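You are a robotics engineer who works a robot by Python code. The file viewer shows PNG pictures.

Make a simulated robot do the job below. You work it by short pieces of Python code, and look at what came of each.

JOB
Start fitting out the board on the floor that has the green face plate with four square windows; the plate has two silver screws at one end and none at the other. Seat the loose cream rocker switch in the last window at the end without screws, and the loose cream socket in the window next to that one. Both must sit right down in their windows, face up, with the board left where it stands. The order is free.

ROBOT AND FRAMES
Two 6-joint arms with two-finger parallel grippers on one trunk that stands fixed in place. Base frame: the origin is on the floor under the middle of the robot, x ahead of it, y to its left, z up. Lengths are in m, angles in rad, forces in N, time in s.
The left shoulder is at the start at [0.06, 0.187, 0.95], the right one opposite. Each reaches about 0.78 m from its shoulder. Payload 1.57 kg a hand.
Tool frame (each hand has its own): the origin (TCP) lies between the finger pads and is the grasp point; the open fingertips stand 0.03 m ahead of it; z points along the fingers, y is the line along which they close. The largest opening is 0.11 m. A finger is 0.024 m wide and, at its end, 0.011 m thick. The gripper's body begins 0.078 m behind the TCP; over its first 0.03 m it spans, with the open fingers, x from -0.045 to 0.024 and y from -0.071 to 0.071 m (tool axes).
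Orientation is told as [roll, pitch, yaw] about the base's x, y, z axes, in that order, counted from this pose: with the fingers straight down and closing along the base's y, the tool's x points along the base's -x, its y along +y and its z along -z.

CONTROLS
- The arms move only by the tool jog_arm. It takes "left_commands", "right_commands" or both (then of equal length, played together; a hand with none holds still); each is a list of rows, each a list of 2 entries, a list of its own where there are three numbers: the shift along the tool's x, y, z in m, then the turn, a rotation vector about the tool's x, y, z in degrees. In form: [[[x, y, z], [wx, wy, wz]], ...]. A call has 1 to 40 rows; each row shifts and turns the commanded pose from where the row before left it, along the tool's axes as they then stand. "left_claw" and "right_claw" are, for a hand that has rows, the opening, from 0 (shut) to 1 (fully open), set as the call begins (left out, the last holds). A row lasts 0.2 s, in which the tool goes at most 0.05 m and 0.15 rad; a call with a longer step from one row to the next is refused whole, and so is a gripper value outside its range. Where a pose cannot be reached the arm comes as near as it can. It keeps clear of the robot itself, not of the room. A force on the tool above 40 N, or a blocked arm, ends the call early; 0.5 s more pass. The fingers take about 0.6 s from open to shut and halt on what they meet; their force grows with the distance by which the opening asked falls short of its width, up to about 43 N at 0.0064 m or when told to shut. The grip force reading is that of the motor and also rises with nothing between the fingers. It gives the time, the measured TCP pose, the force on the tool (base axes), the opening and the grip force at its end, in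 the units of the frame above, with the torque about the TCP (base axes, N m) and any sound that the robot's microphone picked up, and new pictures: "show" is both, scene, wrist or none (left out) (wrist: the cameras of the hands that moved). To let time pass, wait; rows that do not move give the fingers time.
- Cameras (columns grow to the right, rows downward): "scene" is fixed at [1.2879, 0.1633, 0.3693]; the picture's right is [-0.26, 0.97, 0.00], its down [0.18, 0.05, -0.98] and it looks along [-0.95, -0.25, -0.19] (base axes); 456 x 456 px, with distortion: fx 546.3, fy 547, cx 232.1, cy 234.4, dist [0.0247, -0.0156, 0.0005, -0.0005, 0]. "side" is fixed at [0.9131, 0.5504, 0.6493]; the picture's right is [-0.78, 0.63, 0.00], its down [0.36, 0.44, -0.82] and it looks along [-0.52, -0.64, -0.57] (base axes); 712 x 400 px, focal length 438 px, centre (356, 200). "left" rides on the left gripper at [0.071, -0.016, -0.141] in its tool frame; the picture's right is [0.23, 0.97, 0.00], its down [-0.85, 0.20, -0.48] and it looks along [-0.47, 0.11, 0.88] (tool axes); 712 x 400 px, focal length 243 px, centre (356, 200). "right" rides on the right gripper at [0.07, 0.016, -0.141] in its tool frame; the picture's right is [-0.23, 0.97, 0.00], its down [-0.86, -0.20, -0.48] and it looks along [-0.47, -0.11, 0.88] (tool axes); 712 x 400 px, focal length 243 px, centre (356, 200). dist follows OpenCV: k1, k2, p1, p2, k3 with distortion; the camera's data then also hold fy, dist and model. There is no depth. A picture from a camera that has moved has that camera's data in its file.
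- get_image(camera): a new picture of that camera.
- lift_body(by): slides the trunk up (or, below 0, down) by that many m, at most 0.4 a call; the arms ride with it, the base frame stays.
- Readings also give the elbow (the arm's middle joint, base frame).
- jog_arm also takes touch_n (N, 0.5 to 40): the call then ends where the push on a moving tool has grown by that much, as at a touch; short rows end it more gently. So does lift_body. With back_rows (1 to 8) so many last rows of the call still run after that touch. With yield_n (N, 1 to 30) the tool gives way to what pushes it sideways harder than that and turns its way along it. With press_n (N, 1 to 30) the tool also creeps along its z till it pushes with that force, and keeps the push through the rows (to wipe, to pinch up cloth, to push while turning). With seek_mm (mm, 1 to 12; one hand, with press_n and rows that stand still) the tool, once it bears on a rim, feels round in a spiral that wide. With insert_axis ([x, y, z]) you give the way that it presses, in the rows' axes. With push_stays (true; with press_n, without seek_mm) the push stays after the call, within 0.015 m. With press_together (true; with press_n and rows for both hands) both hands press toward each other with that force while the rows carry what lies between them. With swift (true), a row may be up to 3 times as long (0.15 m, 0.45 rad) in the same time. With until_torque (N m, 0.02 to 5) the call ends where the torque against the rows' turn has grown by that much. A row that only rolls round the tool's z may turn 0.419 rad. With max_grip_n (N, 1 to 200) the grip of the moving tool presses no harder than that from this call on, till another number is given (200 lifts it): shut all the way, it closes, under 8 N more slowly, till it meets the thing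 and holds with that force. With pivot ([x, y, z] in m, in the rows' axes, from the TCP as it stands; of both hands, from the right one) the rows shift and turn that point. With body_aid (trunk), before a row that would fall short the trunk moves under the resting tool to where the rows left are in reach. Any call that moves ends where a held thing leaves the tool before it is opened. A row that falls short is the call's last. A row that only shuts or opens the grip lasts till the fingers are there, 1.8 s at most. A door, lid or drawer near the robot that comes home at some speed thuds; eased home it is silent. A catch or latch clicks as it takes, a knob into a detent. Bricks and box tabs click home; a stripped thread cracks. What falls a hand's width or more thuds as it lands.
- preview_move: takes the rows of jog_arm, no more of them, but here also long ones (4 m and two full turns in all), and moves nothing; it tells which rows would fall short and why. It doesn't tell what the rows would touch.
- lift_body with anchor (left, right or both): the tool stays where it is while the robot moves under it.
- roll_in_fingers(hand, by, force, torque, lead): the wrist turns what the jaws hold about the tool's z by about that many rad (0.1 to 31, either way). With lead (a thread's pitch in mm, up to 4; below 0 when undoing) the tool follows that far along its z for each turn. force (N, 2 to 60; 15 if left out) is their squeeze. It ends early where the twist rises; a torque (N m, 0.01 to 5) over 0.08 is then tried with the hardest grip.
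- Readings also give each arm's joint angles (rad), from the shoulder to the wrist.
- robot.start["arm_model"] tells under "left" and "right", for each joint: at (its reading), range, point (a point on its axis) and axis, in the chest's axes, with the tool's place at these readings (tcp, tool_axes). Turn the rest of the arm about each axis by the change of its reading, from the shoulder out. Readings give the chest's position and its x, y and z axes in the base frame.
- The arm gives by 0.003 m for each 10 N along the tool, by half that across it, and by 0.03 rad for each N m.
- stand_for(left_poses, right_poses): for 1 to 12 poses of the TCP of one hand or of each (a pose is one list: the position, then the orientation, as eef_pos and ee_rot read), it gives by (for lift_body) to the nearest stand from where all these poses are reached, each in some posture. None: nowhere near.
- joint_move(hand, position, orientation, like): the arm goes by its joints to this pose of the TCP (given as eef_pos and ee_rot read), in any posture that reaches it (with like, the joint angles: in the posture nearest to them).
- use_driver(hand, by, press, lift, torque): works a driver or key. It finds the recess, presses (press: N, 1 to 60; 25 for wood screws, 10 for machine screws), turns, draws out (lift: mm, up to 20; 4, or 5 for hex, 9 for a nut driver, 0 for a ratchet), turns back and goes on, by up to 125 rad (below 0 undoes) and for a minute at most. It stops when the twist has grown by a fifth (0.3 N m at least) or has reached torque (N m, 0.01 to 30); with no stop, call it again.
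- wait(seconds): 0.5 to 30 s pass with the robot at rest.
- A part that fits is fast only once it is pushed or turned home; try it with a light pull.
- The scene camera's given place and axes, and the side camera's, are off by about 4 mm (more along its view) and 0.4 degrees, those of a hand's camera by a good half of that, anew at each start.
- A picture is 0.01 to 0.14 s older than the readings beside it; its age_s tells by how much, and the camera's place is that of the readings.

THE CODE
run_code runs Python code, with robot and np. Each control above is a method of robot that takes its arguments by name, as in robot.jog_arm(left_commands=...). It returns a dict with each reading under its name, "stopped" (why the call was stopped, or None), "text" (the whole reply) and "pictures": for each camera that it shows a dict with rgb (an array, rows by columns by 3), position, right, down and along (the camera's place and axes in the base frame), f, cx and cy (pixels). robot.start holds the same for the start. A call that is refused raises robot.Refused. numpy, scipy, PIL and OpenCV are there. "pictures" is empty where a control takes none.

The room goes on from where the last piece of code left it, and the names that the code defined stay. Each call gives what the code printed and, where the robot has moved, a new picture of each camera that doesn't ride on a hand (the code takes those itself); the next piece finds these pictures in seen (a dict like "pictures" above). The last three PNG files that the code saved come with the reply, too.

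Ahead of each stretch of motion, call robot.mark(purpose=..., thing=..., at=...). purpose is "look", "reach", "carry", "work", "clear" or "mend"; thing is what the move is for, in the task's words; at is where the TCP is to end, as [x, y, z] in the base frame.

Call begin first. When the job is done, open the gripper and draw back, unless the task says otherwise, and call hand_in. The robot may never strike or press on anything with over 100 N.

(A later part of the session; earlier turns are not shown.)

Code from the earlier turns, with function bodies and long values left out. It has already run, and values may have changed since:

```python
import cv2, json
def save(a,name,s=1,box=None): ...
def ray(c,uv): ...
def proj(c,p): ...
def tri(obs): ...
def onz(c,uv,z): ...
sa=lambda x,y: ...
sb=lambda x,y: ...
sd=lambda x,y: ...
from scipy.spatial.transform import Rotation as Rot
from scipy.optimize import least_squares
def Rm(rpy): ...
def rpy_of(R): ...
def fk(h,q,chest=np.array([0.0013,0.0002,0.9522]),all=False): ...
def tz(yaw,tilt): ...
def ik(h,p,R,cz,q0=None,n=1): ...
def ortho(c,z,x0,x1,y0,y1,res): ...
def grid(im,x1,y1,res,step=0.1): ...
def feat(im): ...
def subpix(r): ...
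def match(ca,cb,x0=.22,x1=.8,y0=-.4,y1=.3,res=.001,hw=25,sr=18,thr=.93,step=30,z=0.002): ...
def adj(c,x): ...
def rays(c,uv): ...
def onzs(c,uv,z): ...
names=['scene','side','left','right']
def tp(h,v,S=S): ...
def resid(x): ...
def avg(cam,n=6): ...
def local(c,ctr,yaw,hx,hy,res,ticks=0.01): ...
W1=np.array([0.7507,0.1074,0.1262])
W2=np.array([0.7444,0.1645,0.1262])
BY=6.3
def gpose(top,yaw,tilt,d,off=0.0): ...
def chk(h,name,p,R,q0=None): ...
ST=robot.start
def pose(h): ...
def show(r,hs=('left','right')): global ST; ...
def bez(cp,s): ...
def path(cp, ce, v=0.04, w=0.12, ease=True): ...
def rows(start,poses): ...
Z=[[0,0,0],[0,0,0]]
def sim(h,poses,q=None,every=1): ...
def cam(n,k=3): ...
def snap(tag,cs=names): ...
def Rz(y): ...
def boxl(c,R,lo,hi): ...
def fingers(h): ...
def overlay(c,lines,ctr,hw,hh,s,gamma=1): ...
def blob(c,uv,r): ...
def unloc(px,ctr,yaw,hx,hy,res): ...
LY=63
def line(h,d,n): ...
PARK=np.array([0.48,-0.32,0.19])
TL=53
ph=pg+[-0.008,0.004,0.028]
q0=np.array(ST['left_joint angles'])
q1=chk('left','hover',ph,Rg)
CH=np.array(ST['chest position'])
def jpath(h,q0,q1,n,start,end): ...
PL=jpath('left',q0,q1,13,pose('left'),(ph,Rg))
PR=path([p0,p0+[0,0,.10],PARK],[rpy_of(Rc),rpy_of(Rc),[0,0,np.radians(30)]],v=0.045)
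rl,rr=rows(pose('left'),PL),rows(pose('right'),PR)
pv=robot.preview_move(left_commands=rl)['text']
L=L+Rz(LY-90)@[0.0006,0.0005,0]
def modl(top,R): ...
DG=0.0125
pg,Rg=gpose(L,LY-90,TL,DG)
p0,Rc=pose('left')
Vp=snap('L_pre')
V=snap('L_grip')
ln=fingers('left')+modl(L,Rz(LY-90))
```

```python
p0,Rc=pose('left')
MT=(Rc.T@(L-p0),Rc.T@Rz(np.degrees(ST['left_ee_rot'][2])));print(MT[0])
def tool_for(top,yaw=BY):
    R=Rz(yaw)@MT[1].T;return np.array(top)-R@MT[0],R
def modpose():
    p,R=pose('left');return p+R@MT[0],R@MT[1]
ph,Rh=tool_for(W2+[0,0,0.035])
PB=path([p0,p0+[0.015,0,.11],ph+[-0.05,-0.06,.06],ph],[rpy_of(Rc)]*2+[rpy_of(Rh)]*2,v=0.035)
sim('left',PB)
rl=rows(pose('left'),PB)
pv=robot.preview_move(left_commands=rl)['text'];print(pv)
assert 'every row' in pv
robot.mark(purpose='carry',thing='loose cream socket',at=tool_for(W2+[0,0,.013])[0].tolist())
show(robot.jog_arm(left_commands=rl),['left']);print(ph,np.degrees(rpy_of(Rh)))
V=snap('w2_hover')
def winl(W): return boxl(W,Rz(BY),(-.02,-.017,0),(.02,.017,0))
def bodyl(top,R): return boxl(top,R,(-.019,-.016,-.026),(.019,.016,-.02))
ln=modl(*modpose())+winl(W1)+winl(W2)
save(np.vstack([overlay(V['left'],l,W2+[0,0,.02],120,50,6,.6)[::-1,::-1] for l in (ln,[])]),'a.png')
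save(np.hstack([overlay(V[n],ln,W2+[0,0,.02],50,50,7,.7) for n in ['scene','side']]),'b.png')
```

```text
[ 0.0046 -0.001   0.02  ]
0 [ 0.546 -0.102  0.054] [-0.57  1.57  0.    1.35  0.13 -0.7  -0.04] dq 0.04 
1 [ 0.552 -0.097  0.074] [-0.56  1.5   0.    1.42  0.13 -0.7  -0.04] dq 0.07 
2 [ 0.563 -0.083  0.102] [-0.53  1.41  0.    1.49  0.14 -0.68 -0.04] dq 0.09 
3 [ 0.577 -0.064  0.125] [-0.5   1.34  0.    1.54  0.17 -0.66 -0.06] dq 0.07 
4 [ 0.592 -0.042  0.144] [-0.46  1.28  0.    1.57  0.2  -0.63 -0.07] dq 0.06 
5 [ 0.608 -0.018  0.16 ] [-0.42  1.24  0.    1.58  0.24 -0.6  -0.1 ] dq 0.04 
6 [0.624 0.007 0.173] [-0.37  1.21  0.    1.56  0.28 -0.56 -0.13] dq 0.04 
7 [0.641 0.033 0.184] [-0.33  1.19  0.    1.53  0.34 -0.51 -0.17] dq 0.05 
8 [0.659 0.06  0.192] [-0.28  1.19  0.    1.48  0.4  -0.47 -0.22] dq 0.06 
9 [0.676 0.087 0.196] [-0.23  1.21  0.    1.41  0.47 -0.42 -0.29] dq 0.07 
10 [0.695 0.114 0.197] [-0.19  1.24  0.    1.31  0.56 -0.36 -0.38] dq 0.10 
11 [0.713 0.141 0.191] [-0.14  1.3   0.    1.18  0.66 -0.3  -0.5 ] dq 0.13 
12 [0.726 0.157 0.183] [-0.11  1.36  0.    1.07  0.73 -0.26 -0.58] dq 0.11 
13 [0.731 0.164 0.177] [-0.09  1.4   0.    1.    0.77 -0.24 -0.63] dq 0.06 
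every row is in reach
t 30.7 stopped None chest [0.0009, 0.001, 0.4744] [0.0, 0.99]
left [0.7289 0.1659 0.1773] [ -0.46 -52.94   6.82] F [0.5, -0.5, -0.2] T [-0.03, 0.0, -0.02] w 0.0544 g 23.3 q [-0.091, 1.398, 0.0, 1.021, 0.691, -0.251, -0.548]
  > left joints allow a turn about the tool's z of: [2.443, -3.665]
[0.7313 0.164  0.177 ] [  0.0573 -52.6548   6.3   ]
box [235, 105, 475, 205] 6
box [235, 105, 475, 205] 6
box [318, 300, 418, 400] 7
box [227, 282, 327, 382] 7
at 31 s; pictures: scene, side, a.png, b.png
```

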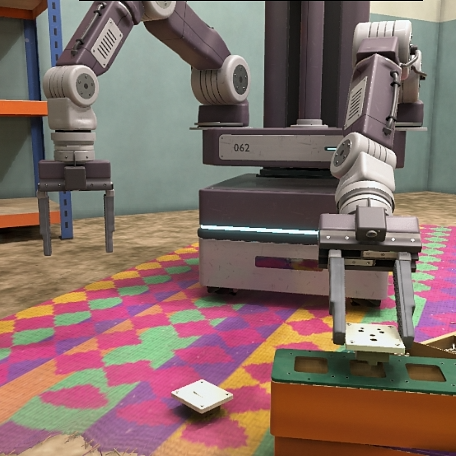

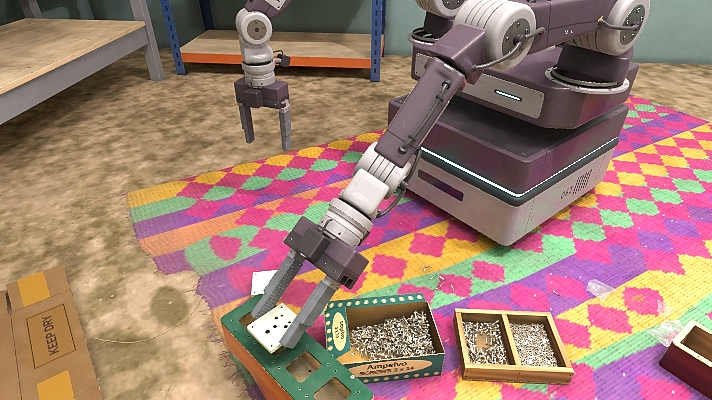

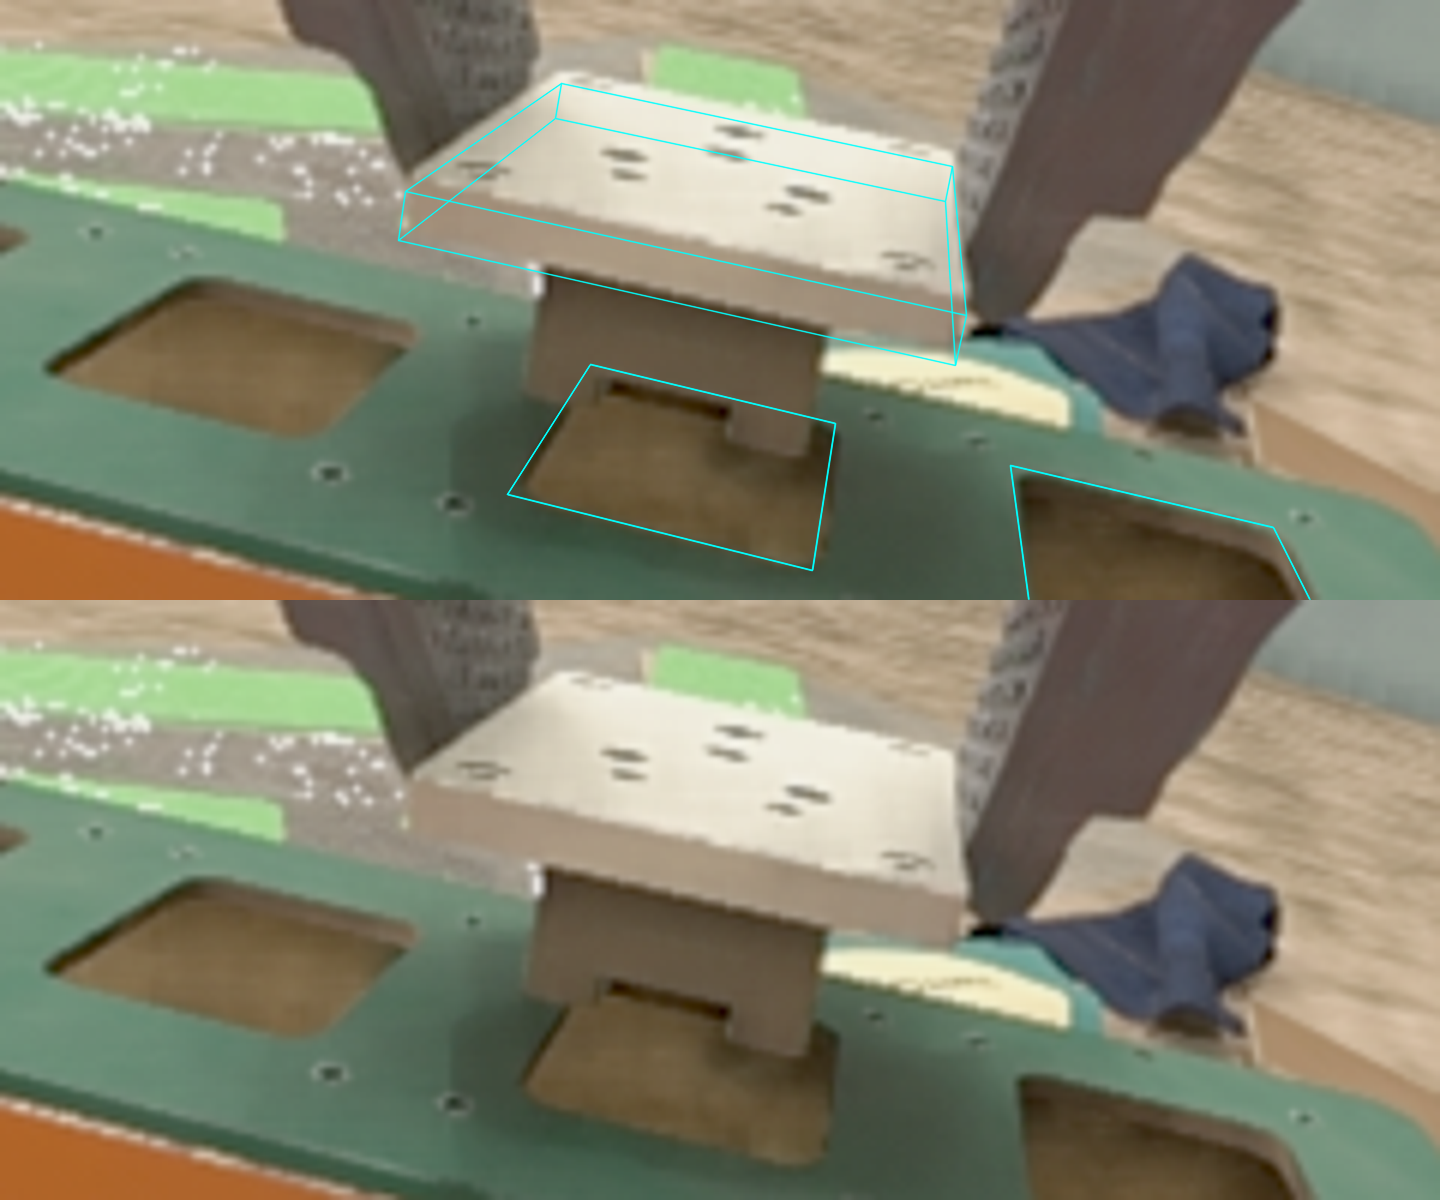

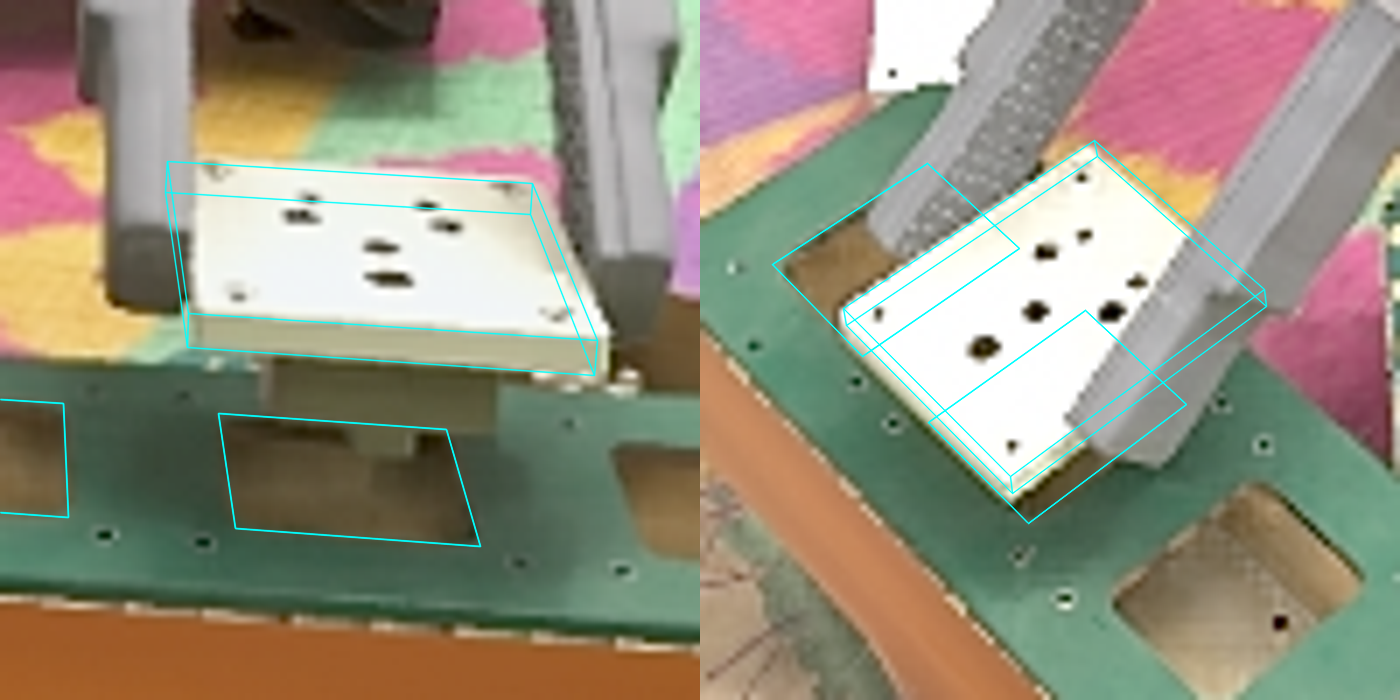

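```python
RB=Rz(BY);PITCH=0.0574
def ph_(k,sx,sy): return W2+RB@np.array([sx*0.0251,(k-2)*PITCH+sy*0.0218,0])
SH_=np.array([[15.4,0,0],[3.0,0,0],[-7.6,10.6,0],[-7.6,-10.6,0],[-15.6,8.5,0],[-15.6,-8.5,0]])/1000
lf=lambda x,y:(475-x/6,205-y/6)
sc=lambda x,y:(318+x/7,300+y/7)
si=lambda x,y:(227+(x-700)/7,282+y/7)
mobs=[('left',i,lf(*u)) for i,u in enumerate([(739,131),(727,153),(624,155),(808,194),(628,175),(785,209)])]
mobs+=[('scene',i,sc(*u)) for i,u in enumerate([(388,278),(380,246),(446,226),(300,216),(428,205),(308,198)])]
mobs+=[('side',i,si(*u)) for i,u in enumerate([(984,347),(1036,311),(1111,311),(1046,251),(1137,281),(1084,236)])]
mobs=[(n,SH_[i],np.array(u)) for n,i,u in mobs]
def cor(sx,sy,z=0): return np.array([sx*.031,sy*.0275,z])
mobs+=[('side',np.array([.025,.0218,-.001]),np.array(si(1012,445))),('side',np.array([.025,-.0218,-.001]),np.array(si(879,314))),('side',np.array([-.025,-.0218,-.001]),np.array(si(1082,177))),
('scene',np.array([.025,.0218,0]),np.array(sc(555,313))),('scene',np.array([.025,-.0218,0]),np.array(sc(236,293))),('scene',np.array([-.025,-.0218,0]),np.array(sc(215,170))),('scene',np.array([-.025,.0218,0]),np.array(sc(507,188))),
('left',np.array([-.025,.0218,0]),np.array(lf(482,172))),('left',np.array([-.025,-.0218,0]),np.array(lf(906,263))),('left',np.array([.025,.0218,0]),np.array(lf(592,83))),('left',np.array([.025,-.0218,0]),np.array(lf(909,148)))]
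def plate_obs(V,cs=('scene','side','left')):
    out=[]
    for n in cs:
        c=V[n];im=c['rgb'].astype(float)
        for k in (1,2,3,4):
            for sx in (1,-1):
                for sy in (1,-1):
                    p=ph_(k,sx,sy);u,v=proj(c,p)[0]
                    if not(9<u<im.shape[1]-9 and 9<v<im.shape[0]-9): continue
                    i,j=int(v),int(u);w=3 if n=='left' else 2
                    a=im[i-3:i+4,j-3:j+4]
                    if np.mean((a[...,1]>1.2*a[...,0])&(a[...,1]>a[...,2]))<0.75: continue
                    g=im[i-w:i+w+1,j-w:j+w+1].mean(-1);di,dj=np.unravel_index(g.argmin(),g.shape)
                    if g.min()>0.72*np.median(g): continue
                    b=blob(c,(j-w+dj+.5,i-w+di+.5),2.5)
                    if np.isfinite(b).all(): out.append((n,p,b))
    return out
def fitmod(V,mobs,top0,Rm0):
    po=plate_obs(V);cs=['scene','side','left']
    def f(x):
        Cc={n:adj(V[n],x[6*i:6*i+6]) for i,n in enumerate(cs)}
        top=top0+RB@x[18:21];R=Rm0@Rot.from_rotvec(x[21:24]).as_matrix()
        r=[(proj(Cc[n],p)[0]-u)/.3 for n,p,u in po]+[(proj(Cc[n],top+R@p)[0]-u)/.3 for n,p,u in mobs]
        return np.r_[np.concatenate(r),x[:18]/np.array([.002]*18)]
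    s=least_squares(f,np.zeros(24),loss='soft_l1',x_scale=1e-3);x=s.x
    top=top0+RB@x[18:21];R=Rm0@Rot.from_rotvec(x[21:24]).as_matrix()
    sd_=np.sqrt(np.diag(np.linalg.inv(s.jac.T@s.jac)))
    print('plate obs',{n:sum(o[0]==n for o in po) for n in cs},'rms',np.sqrt(np.mean(s.fun**2)).round(2),'max',abs(s.fun).max().round(1),'sd mm',sd_[18:21]*1000,'deg',np.degrees(sd_[21:]))
    print('cam',x[:18].reshape(3,6))
    return top,R,{n:adj(V[n],x[6*i:6*i+6]) for i,n in enumerate(cs)}
def rel(top,R,W): print('top rel mm',(RB.T@(top-W)*1000).round(2),'foot',(RB.T@(top+R@[0,0,-.022]-W)*1000).round(2),'rot deg',np.degrees(Rot.from_matrix(RB.T@R).as_rotvec()).round(2))
rel(*modpose(),W2)
top,R,Cc=fitmod(V,mobs,*modpose());rel(top,R,W2)
ln=modl(top,R)+winl(W2)+winl(W2+RB@[0,PITCH,0])+boxl(top,R,(-.019,-.016,-.02),(.019,.016,-.005))
save(overlay(Cc['left'],ln,W2+[0,0,.02],120,50,6,.6)[::-1,::-1].copy(),'a.png')
save(np.hstack([overlay(Cc[n],ln,W2+[0,0,.02],50,50,7,.7) for n in ['scene','side']]),'b.png')
```

```text
top rel mm [-2.12  2.05 35.37] foot [-2.01  1.93 13.37] rot deg [-0.31 -0.29  0.11]
plate obs {'scene': 9, 'side': 9, 'left': 14} rms 2.55 max 29.0 sd mm [0.1907 0.0934 0.0918] deg [0.2484 0.2179 0.1898]
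cam [[ 0.0002  0.      0.0005 -0.0001 -0.0003  0.0006]
 [ 0.0003 -0.0001 -0.0002  0.0001  0.0001  0.0011]
 [ 0.0008 -0.0003  0.0005 -0.0005 -0.0023  0.0002]]
top rel mm [-0.36  2.95 36.94] foot [-0.03  2.81 14.94] rot deg [-0.38 -0.87  0.26]
box [235, 105, 475, 205] 6
box [318, 300, 418, 400] 7
box [227, 282, 327, 382] 7
at 31 s; pictures: a.png, b.png
```

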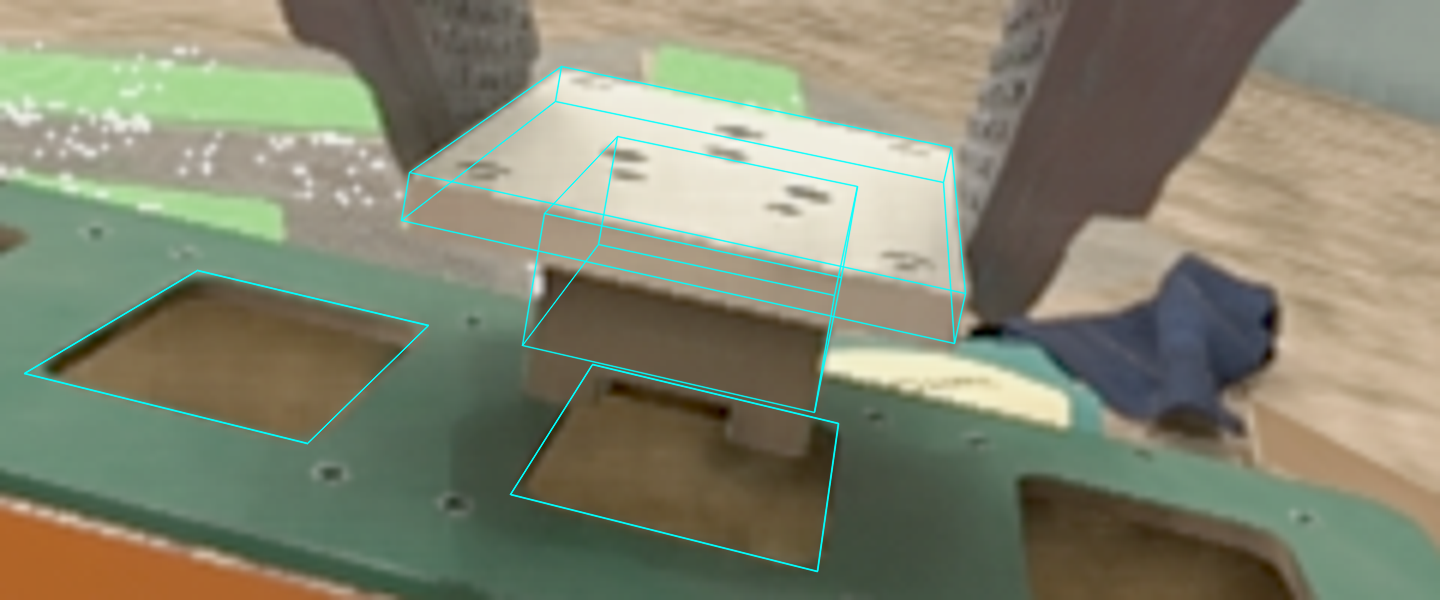

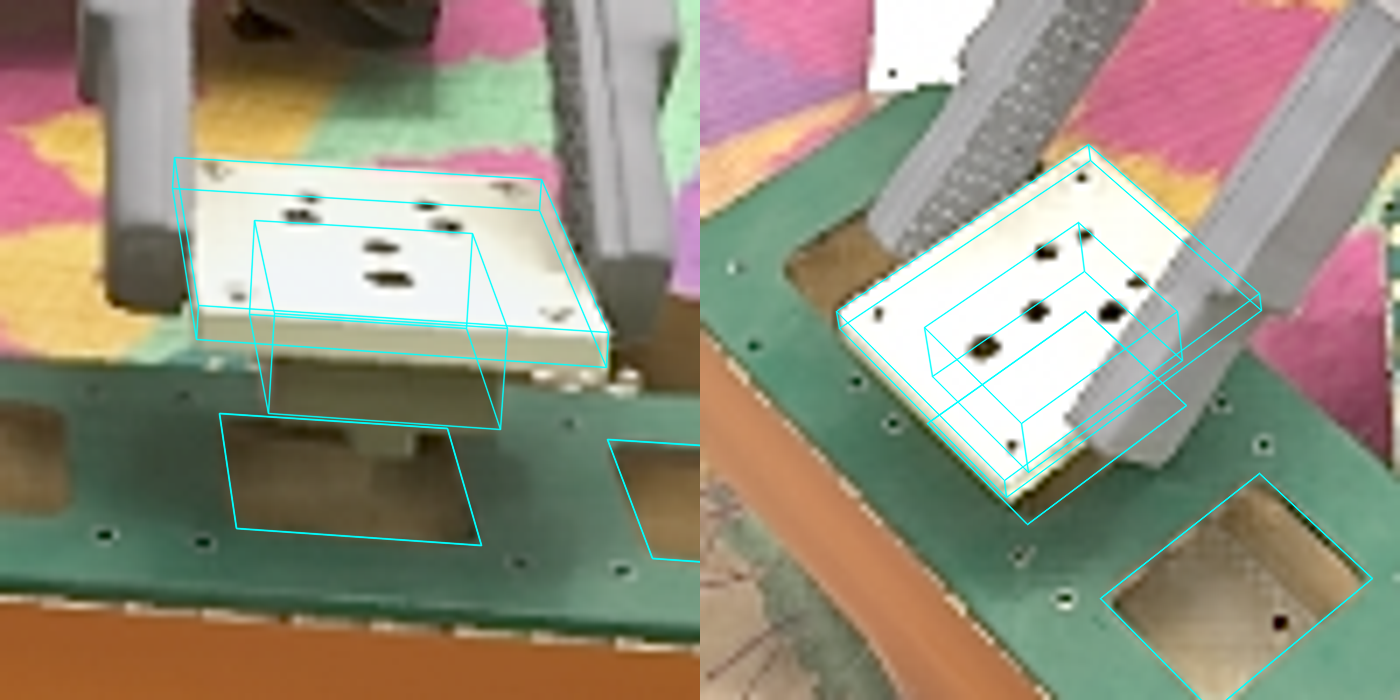

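```python
Vref,mref=V,mobs
def track(V,Vref,mref):
    out=[]
    for n in ['scene','side','left']:
        us=np.array([u for m,p,u in mref if m==n]);hull=cv2.convexHull(us.astype(np.float32))
        x0,y0=(us.min(0)-3).astype(int);x1,y1=(us.max(0)+3).astype(int)
        A=Vref[n]['rgb'].astype(np.float32).mean(-1);B=V[n]['rgb'].astype(np.float32).mean(-1)
        T=A[y0:y1,x0:x1];s=35;Bp=cv2.copyMakeBorder(B,s,s,s,s,cv2.BORDER_REPLICATE)
        r=cv2.matchTemplate(Bp[y0:y1+2*s,x0:x1+2*s],T,cv2.TM_CCOEFF_NORMED);_,mx,_,(j,i)=cv2.minMaxLoc(r)
        Wm=np.array([[1,0,x0+j-s],[0,1,y0+i-s]],np.float32)
        cc,Wm=cv2.findTransformECC(T,B,Wm,cv2.MOTION_AFFINE,(3,100,1e-6),None,3)
        print(n,'track',round(cc,3),(Wm[:,2]-[x0,y0]).round(2))
        out+=[(n,p,Wm@np.r_[u-.5-[x0,y0],1]+.5) for m,p,u in mref if m==n]
    return out
def setMT(top,R):
    global MT
    p,Rc=pose('left');MT=(Rc.T@(top-p),Rc.T@R)
def goto(p,R,v=0.004,**kw):
    p0,Rc=pose('left')
    show(robot.jog_arm(left_commands=rows((p0,Rc),path([p0,p],[rpy_of(Rc),rpy_of(R)],v=v,ease=False)),**kw),['left'])
setMT(top,R@Rot.from_rotvec(np.radians([0,.2,0])).as_matrix())
goto(*tool_for(W2+[0,0,.0295]),touch_n=3)
V=snap('w2_low')
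def measure(V,W,Vref,mref):
    rel(*modpose(),W)
    top,R,Cc=fitmod(V,track(V,Vref,mref),*modpose());rel(top,R,W)
    ln=modl(top,R)+winl(W)
    save(np.vstack([overlay(Cc['left'],l,W+[0,0,.015],120,50,6,.6)[::-1,::-1] for l in (ln,[])]),'a.png')
    save(np.vstack([np.hstack([overlay(Cc[n],l,W+[0,0,.015],55,40,7,.7) for n in ['scene','side']]) for l in (ln,[])]),'b.png')
    return top,R
top,R=measure(V,W2,Vref,mref)
```

```text
t 31.4 stopped None chest [0.0009, 0.001, 0.4744] [0.0, 0.99]
left [0.7315 0.1606 0.1701] [  0.29 -52.43   6.25] F [0.3, 0.0, -0.5] T [0.02, 0.02, 0.01] w 0.0544 g 23.6 q [-0.099, 1.428, 0.0, 0.976, 0.803, -0.236, -0.661]
  > left joints allow a turn about the tool's z of: [2.269, -3.665]
top rel mm [ 1.51 -2.49 29.61] foot [ 1.57 -2.46  7.61] rot deg [ 0.07 -0.15  0.27]
scene track 0.98 [-3.49  6.16]
side track 0.993 [-0.01  2.47]
left track 0.988 [0.18 0.15]
plate obs {'scene': 7, 'side': 7, 'left': 13} rms 0.62 max 1.8 sd mm [0.2091 0.0949 0.0955] deg [0.2305 0.2132 0.2047]
cam [[-0.0001  0.0001  0.0004  0.     -0.      0.0005]
 [ 0.0003 -0.0001 -0.0009  0.0004  0.0008  0.0024]
 [ 0.0008  0.      0.0002 -0.0015 -0.0009 -0.0002]]
top rel mm [-1.02 -0.62 29.19] foot [-1.01 -0.61  7.19] rot deg [ 0.03 -0.01 -0.15]
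box [238, 110, 478, 210] 6
box [238, 110, 478, 210] 6
box [313, 314, 423, 394] 7
box [222, 295, 332, 375] 7
box [313, 314, 423, 394] 7
box [222, 295, 332, 375] 7
at 31 s; pictures: scene, side, a.png, b.png
```

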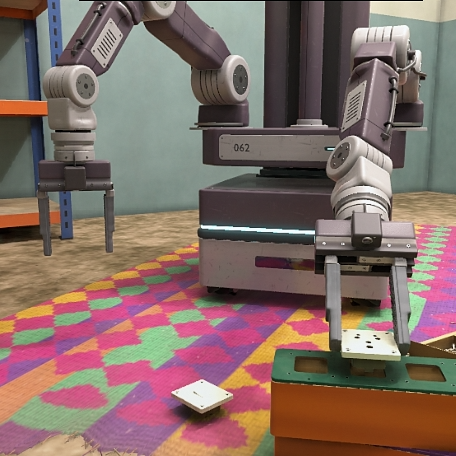

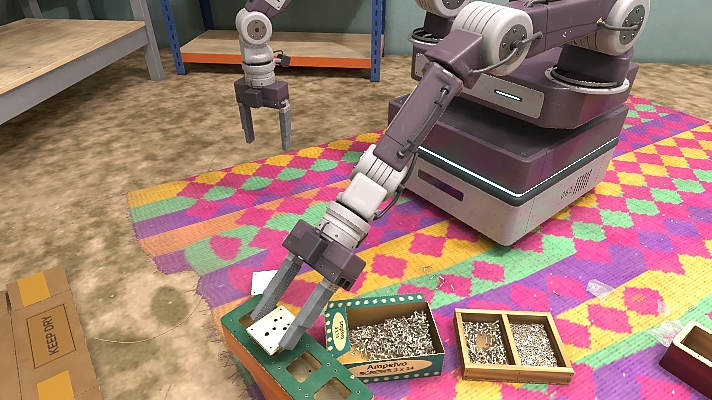

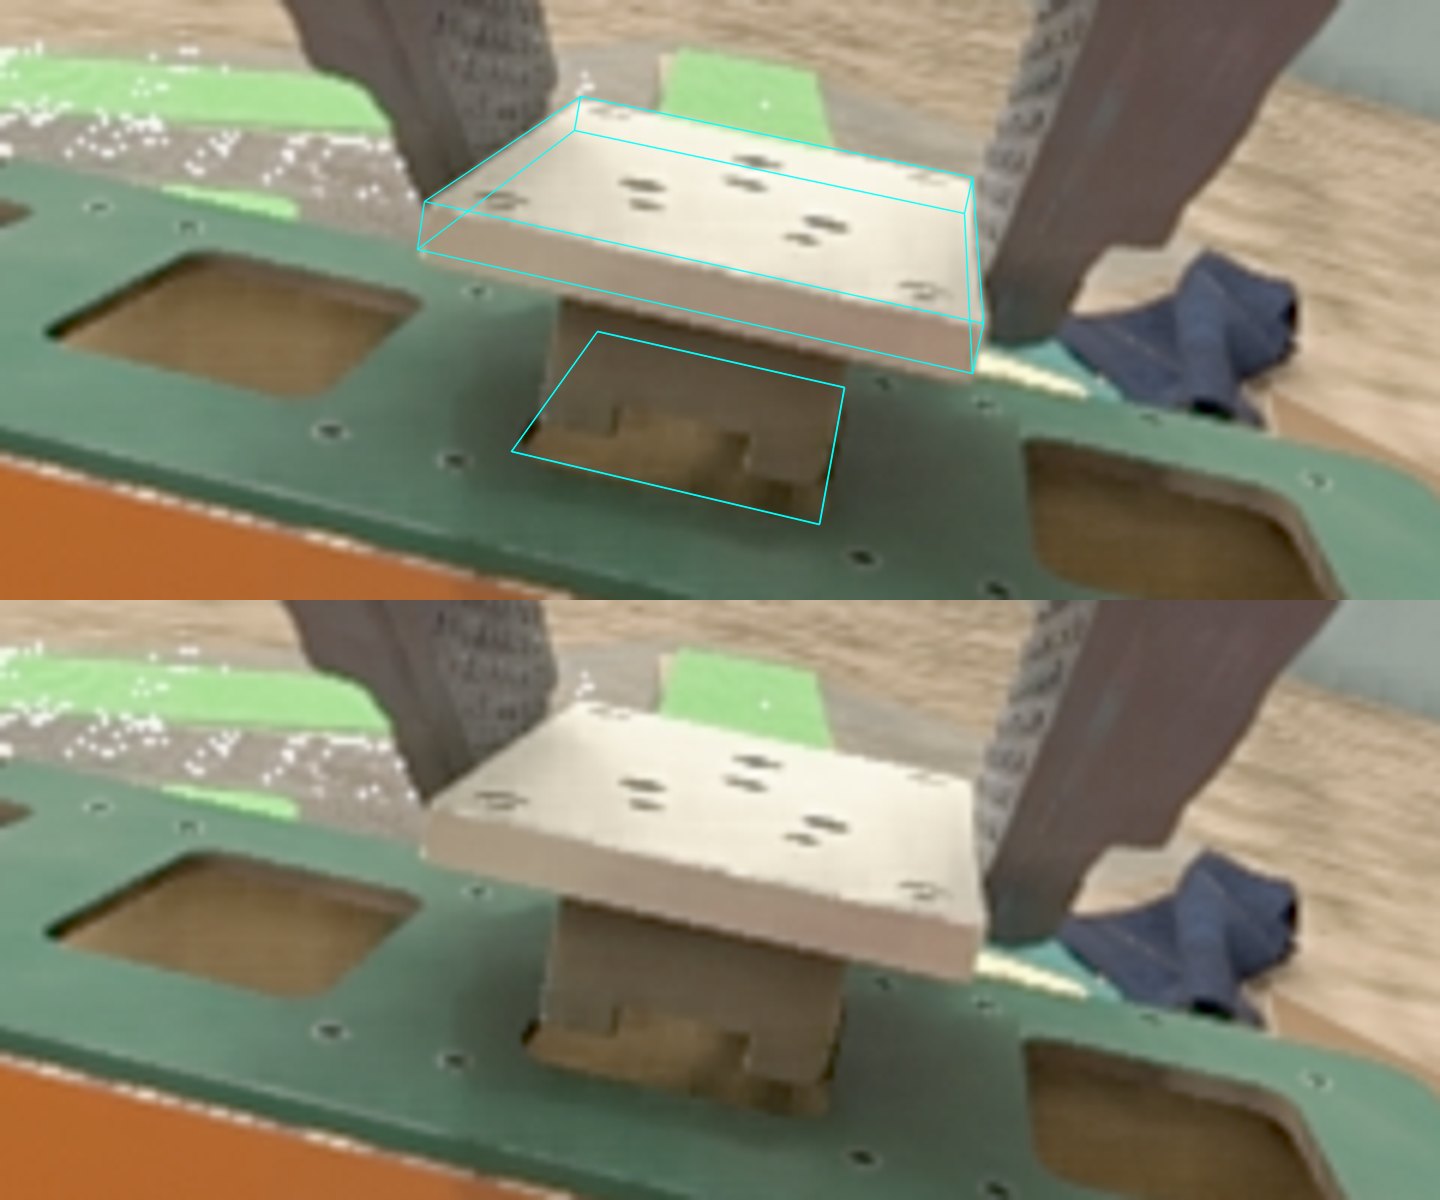

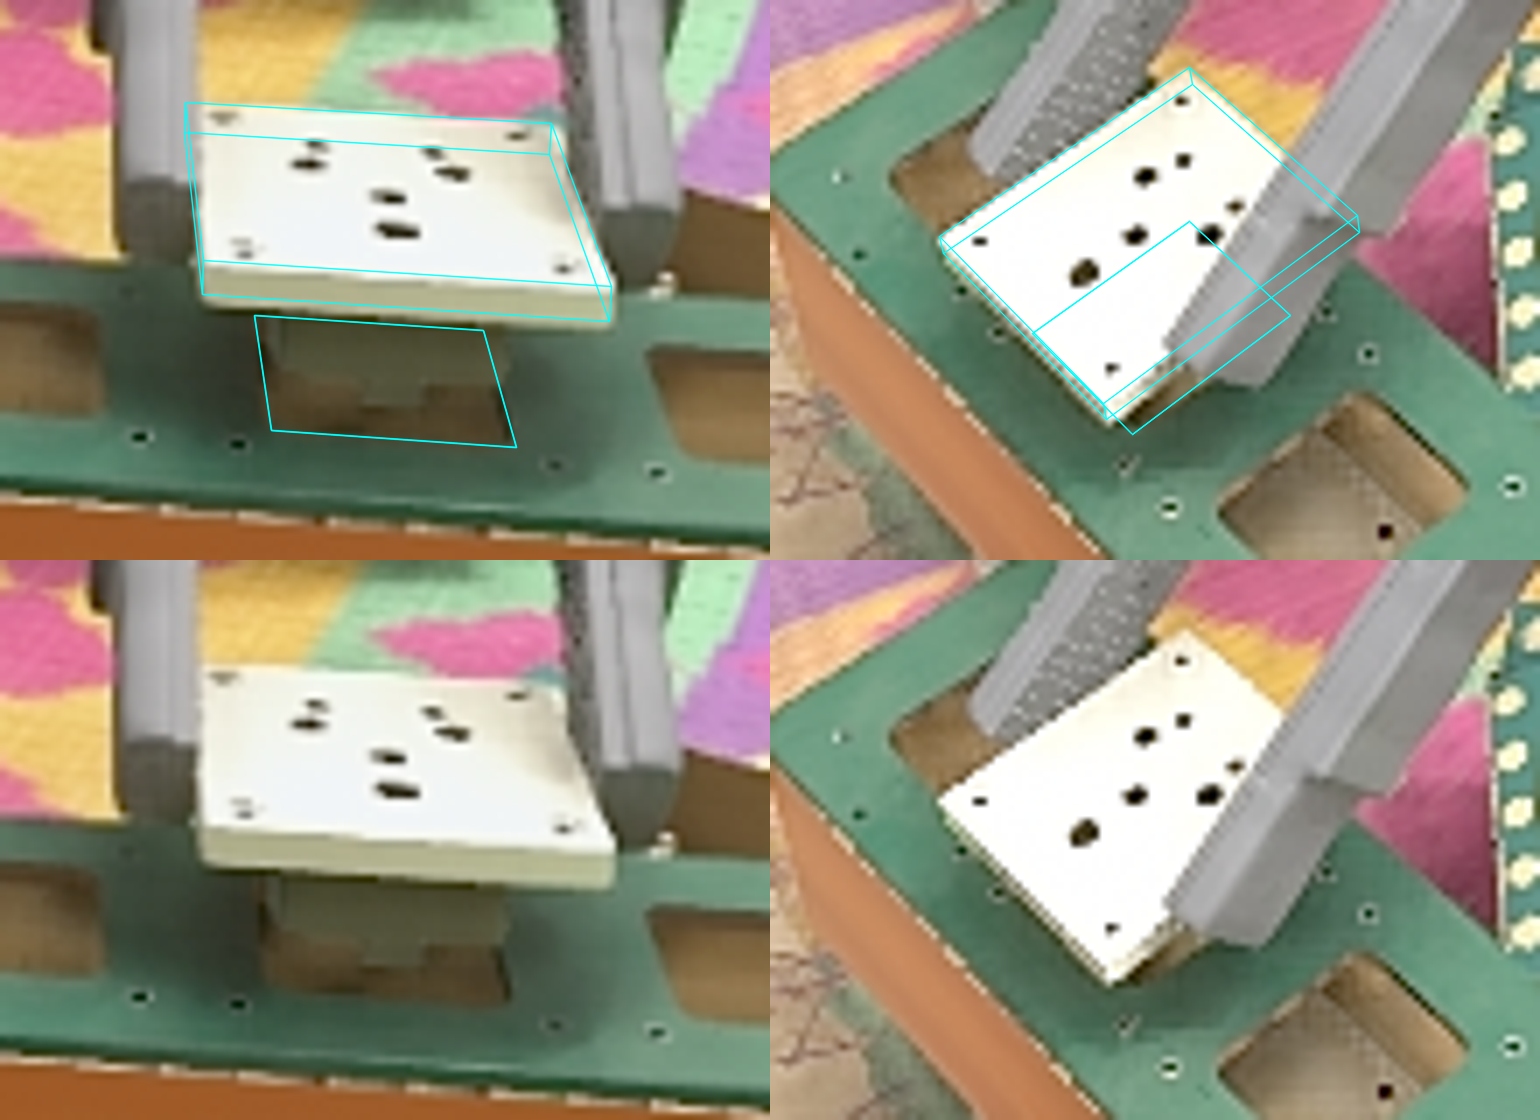

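```python
rl=line('left',RB@[0.0008,0.00055,-0.001],1)+line('left',[0,0,-0.015],6)
show(robot.jog_arm(left_commands=rl,touch_n=3),['left'])
V=snap('w2_in')
top,R=measure(V,W2,Vref,mref)
```

```text
t 33.1 stopped None chest [0.0009, 0.001, 0.4744] [0.0, 0.99]
left [0.7321 0.163  0.1533] [  0.29 -52.43   6.25] F [-0.3, -0.2, -0.4] T [0.0, -0.01, -0.01] w 0.0544 g 23.6 q [-0.098, 1.485, 0.0, 0.913, 0.81, -0.232, -0.668]
  > left joints allow a turn about the tool's z of: [2.269, -3.665]
top rel mm [ 2.37 -0.17 12.81] foot [ 2.43 -0.14 -9.19] rot deg [ 0.07 -0.15  0.27]
scene track 0.959 [-3.97 20.6 ]
side track 0.987 [ 1.22 10.7 ]
left track 0.966 [0.2  0.17]
plate obs {'scene': 5, 'side': 7, 'left': 8} rms 0.66 max 2.7 sd mm [0.2048 0.1118 0.1055] deg [0.2253 0.2099 0.2117]
cam [[-0.0003  0.0001 -0.      0.0004  0.0004  0.0004]
 [ 0.     -0.0003 -0.0021  0.0008  0.0009  0.0014]
 [-0.0001  0.0004  0.0009 -0.0012  0.002   0.0019]]
top rel mm [ 0.26  0.02 13.53] foot [ 0.27  0.1  -8.47] rot deg [ 0.21 -0.02  0.02]
box [234, 131, 474, 231] 6
box [234, 131, 474, 231] 6
box [313, 315, 423, 395] 7
box [222, 295, 332, 375] 7
box [313, 315, 423, 395] 7
box [222, 295, 332, 375] 7
at 33 s; pictures: scene, side, a.png, b.png
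```

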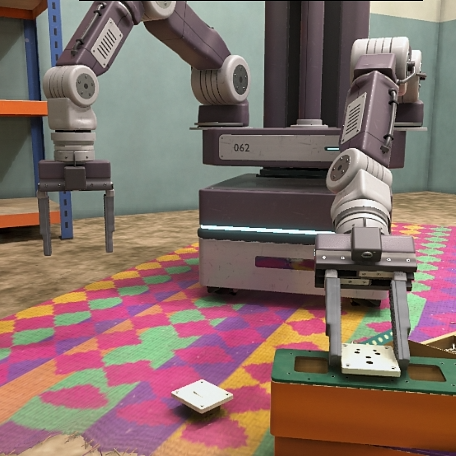

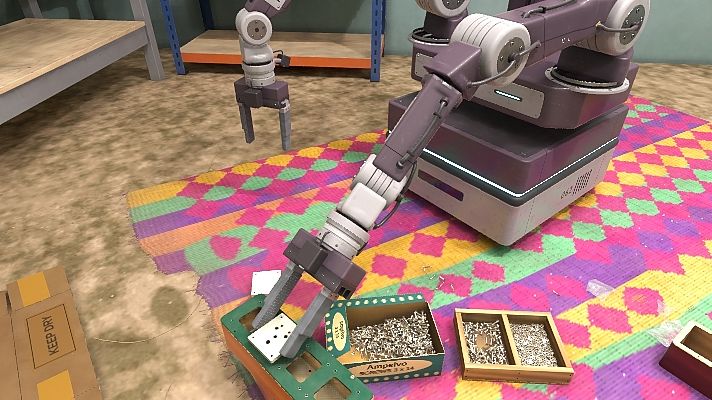

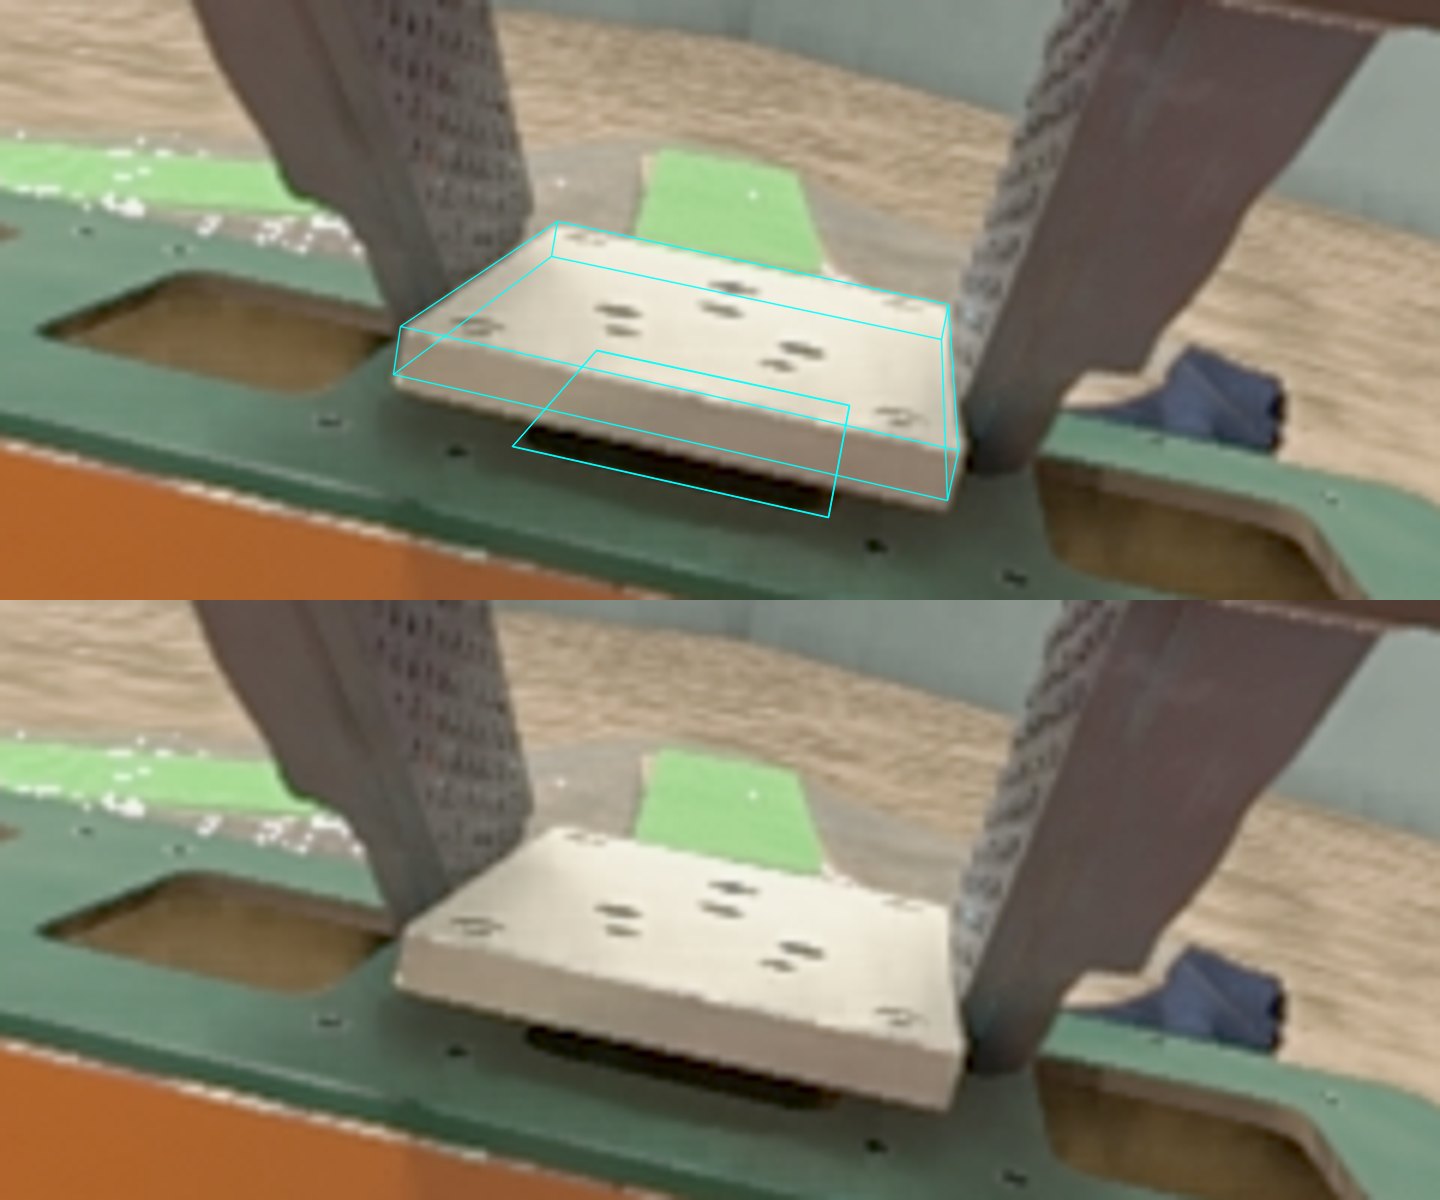

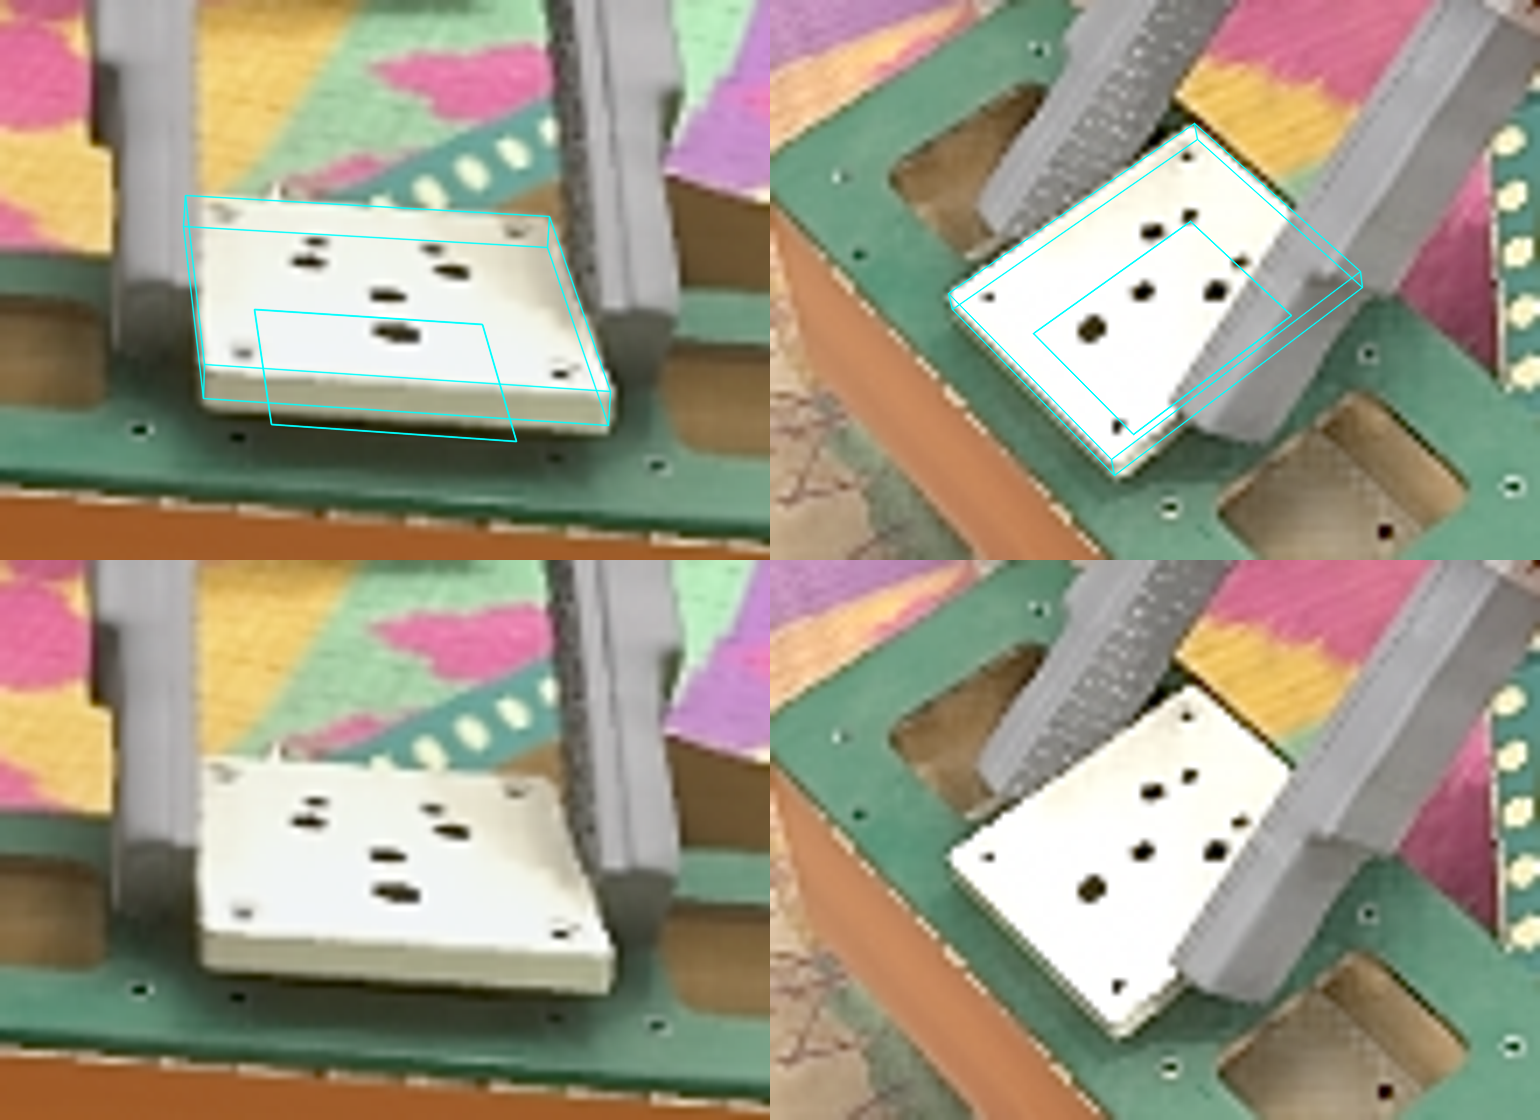

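```python
show(robot.jog_arm(left_commands=line('left',[0,0,-0.003],3),touch_n=2),['left'])
robot.mark(purpose='clear',thing='loose cream socket',at=(pose('left')[0]+[0,0,.02]).tolist())
show(robot.jog_arm(left_commands=[Z],left_claw=0.56),['left'])
V=snap('w2_rel')
setMT(W2+[0,0,.006],RB)
top,R=measure(V,W2,Vref,mref)
```

```text
t 34.2 stopped stopped in row 3 (left hand): the force on the tool changed by as much as was asked; the commanded pose now lies on the row's line, as far along as the tool got chest [0.0008, 0.001, 0.4744] [0.0, 0.99]
left [0.7324 0.1627 0.1532] [  0.29 -52.43   6.25] F [0.1, 0.2, 0.4] T [-0.03, -0.02, 0.0] w 0.0544 g 23.5 q [-0.098, 1.487, 0.0, 0.909, 0.817, -0.23, -0.675]
  > left joints allow a turn about the tool's z of: [2.269, -3.665]
  > stopped in row 3 (left hand): the force on the tool changed by as much as was asked; the commanded pose now lies on the row's line, as far along as the tool got
t 34.9 stopped None chest [0.0008, 0.001, 0.4745] [0.0, 0.99]
left [0.731  0.1613 0.1541] [  0.17 -52.43   6.3 ] F [-0.5, 0.6, 2.2] T [-0.03, -0.06, -0.01] w 0.0613 g 0.1 q [-0.098, 1.485, 0.0, 0.915, 0.808, -0.232, -0.665]
  > left joints allow a turn about the tool's z of: [2.269, -3.665]
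top rel mm [0. 0. 6.] foot [  0.   0. -16.] rot deg [-0. -0.  0.]
scene track 0.918 [-4.76 27.55]
side track 0.957 [ 0.89 14.4 ]
left track 0.933 [  1.87 -11.72]
plate obs {'scene': 5, 'side': 7, 'left': 9} rms 4.5 max 25.7 sd mm [0.224  0.1307 0.1323] deg [0.2366 0.2954 0.2634]
cam [[ 0.0008 -0.0002 -0.0009  0.0003 -0.0007 -0.0003]
 [ 0.0006 -0.0008 -0.0025 -0.      0.0004 -0.0002]
 [ 0.0013 -0.0015 -0.0006 -0.0082 -0.0039 -0.0021]]
top rel mm [0.26 0.36 6.23] foot [  0.57   0.42 -15.77] rot deg [ 0.14 -0.82  0.86]
box [234, 131, 474, 231] 6
box [234, 131, 474, 231] 6
box [312, 315, 422, 395] 7
box [222, 294, 332, 374] 7
box [312, 315, 422, 395] 7
box [222, 294, 332, 374] 7
at 35 s; pictures: scene, side, a.png, b.png
```

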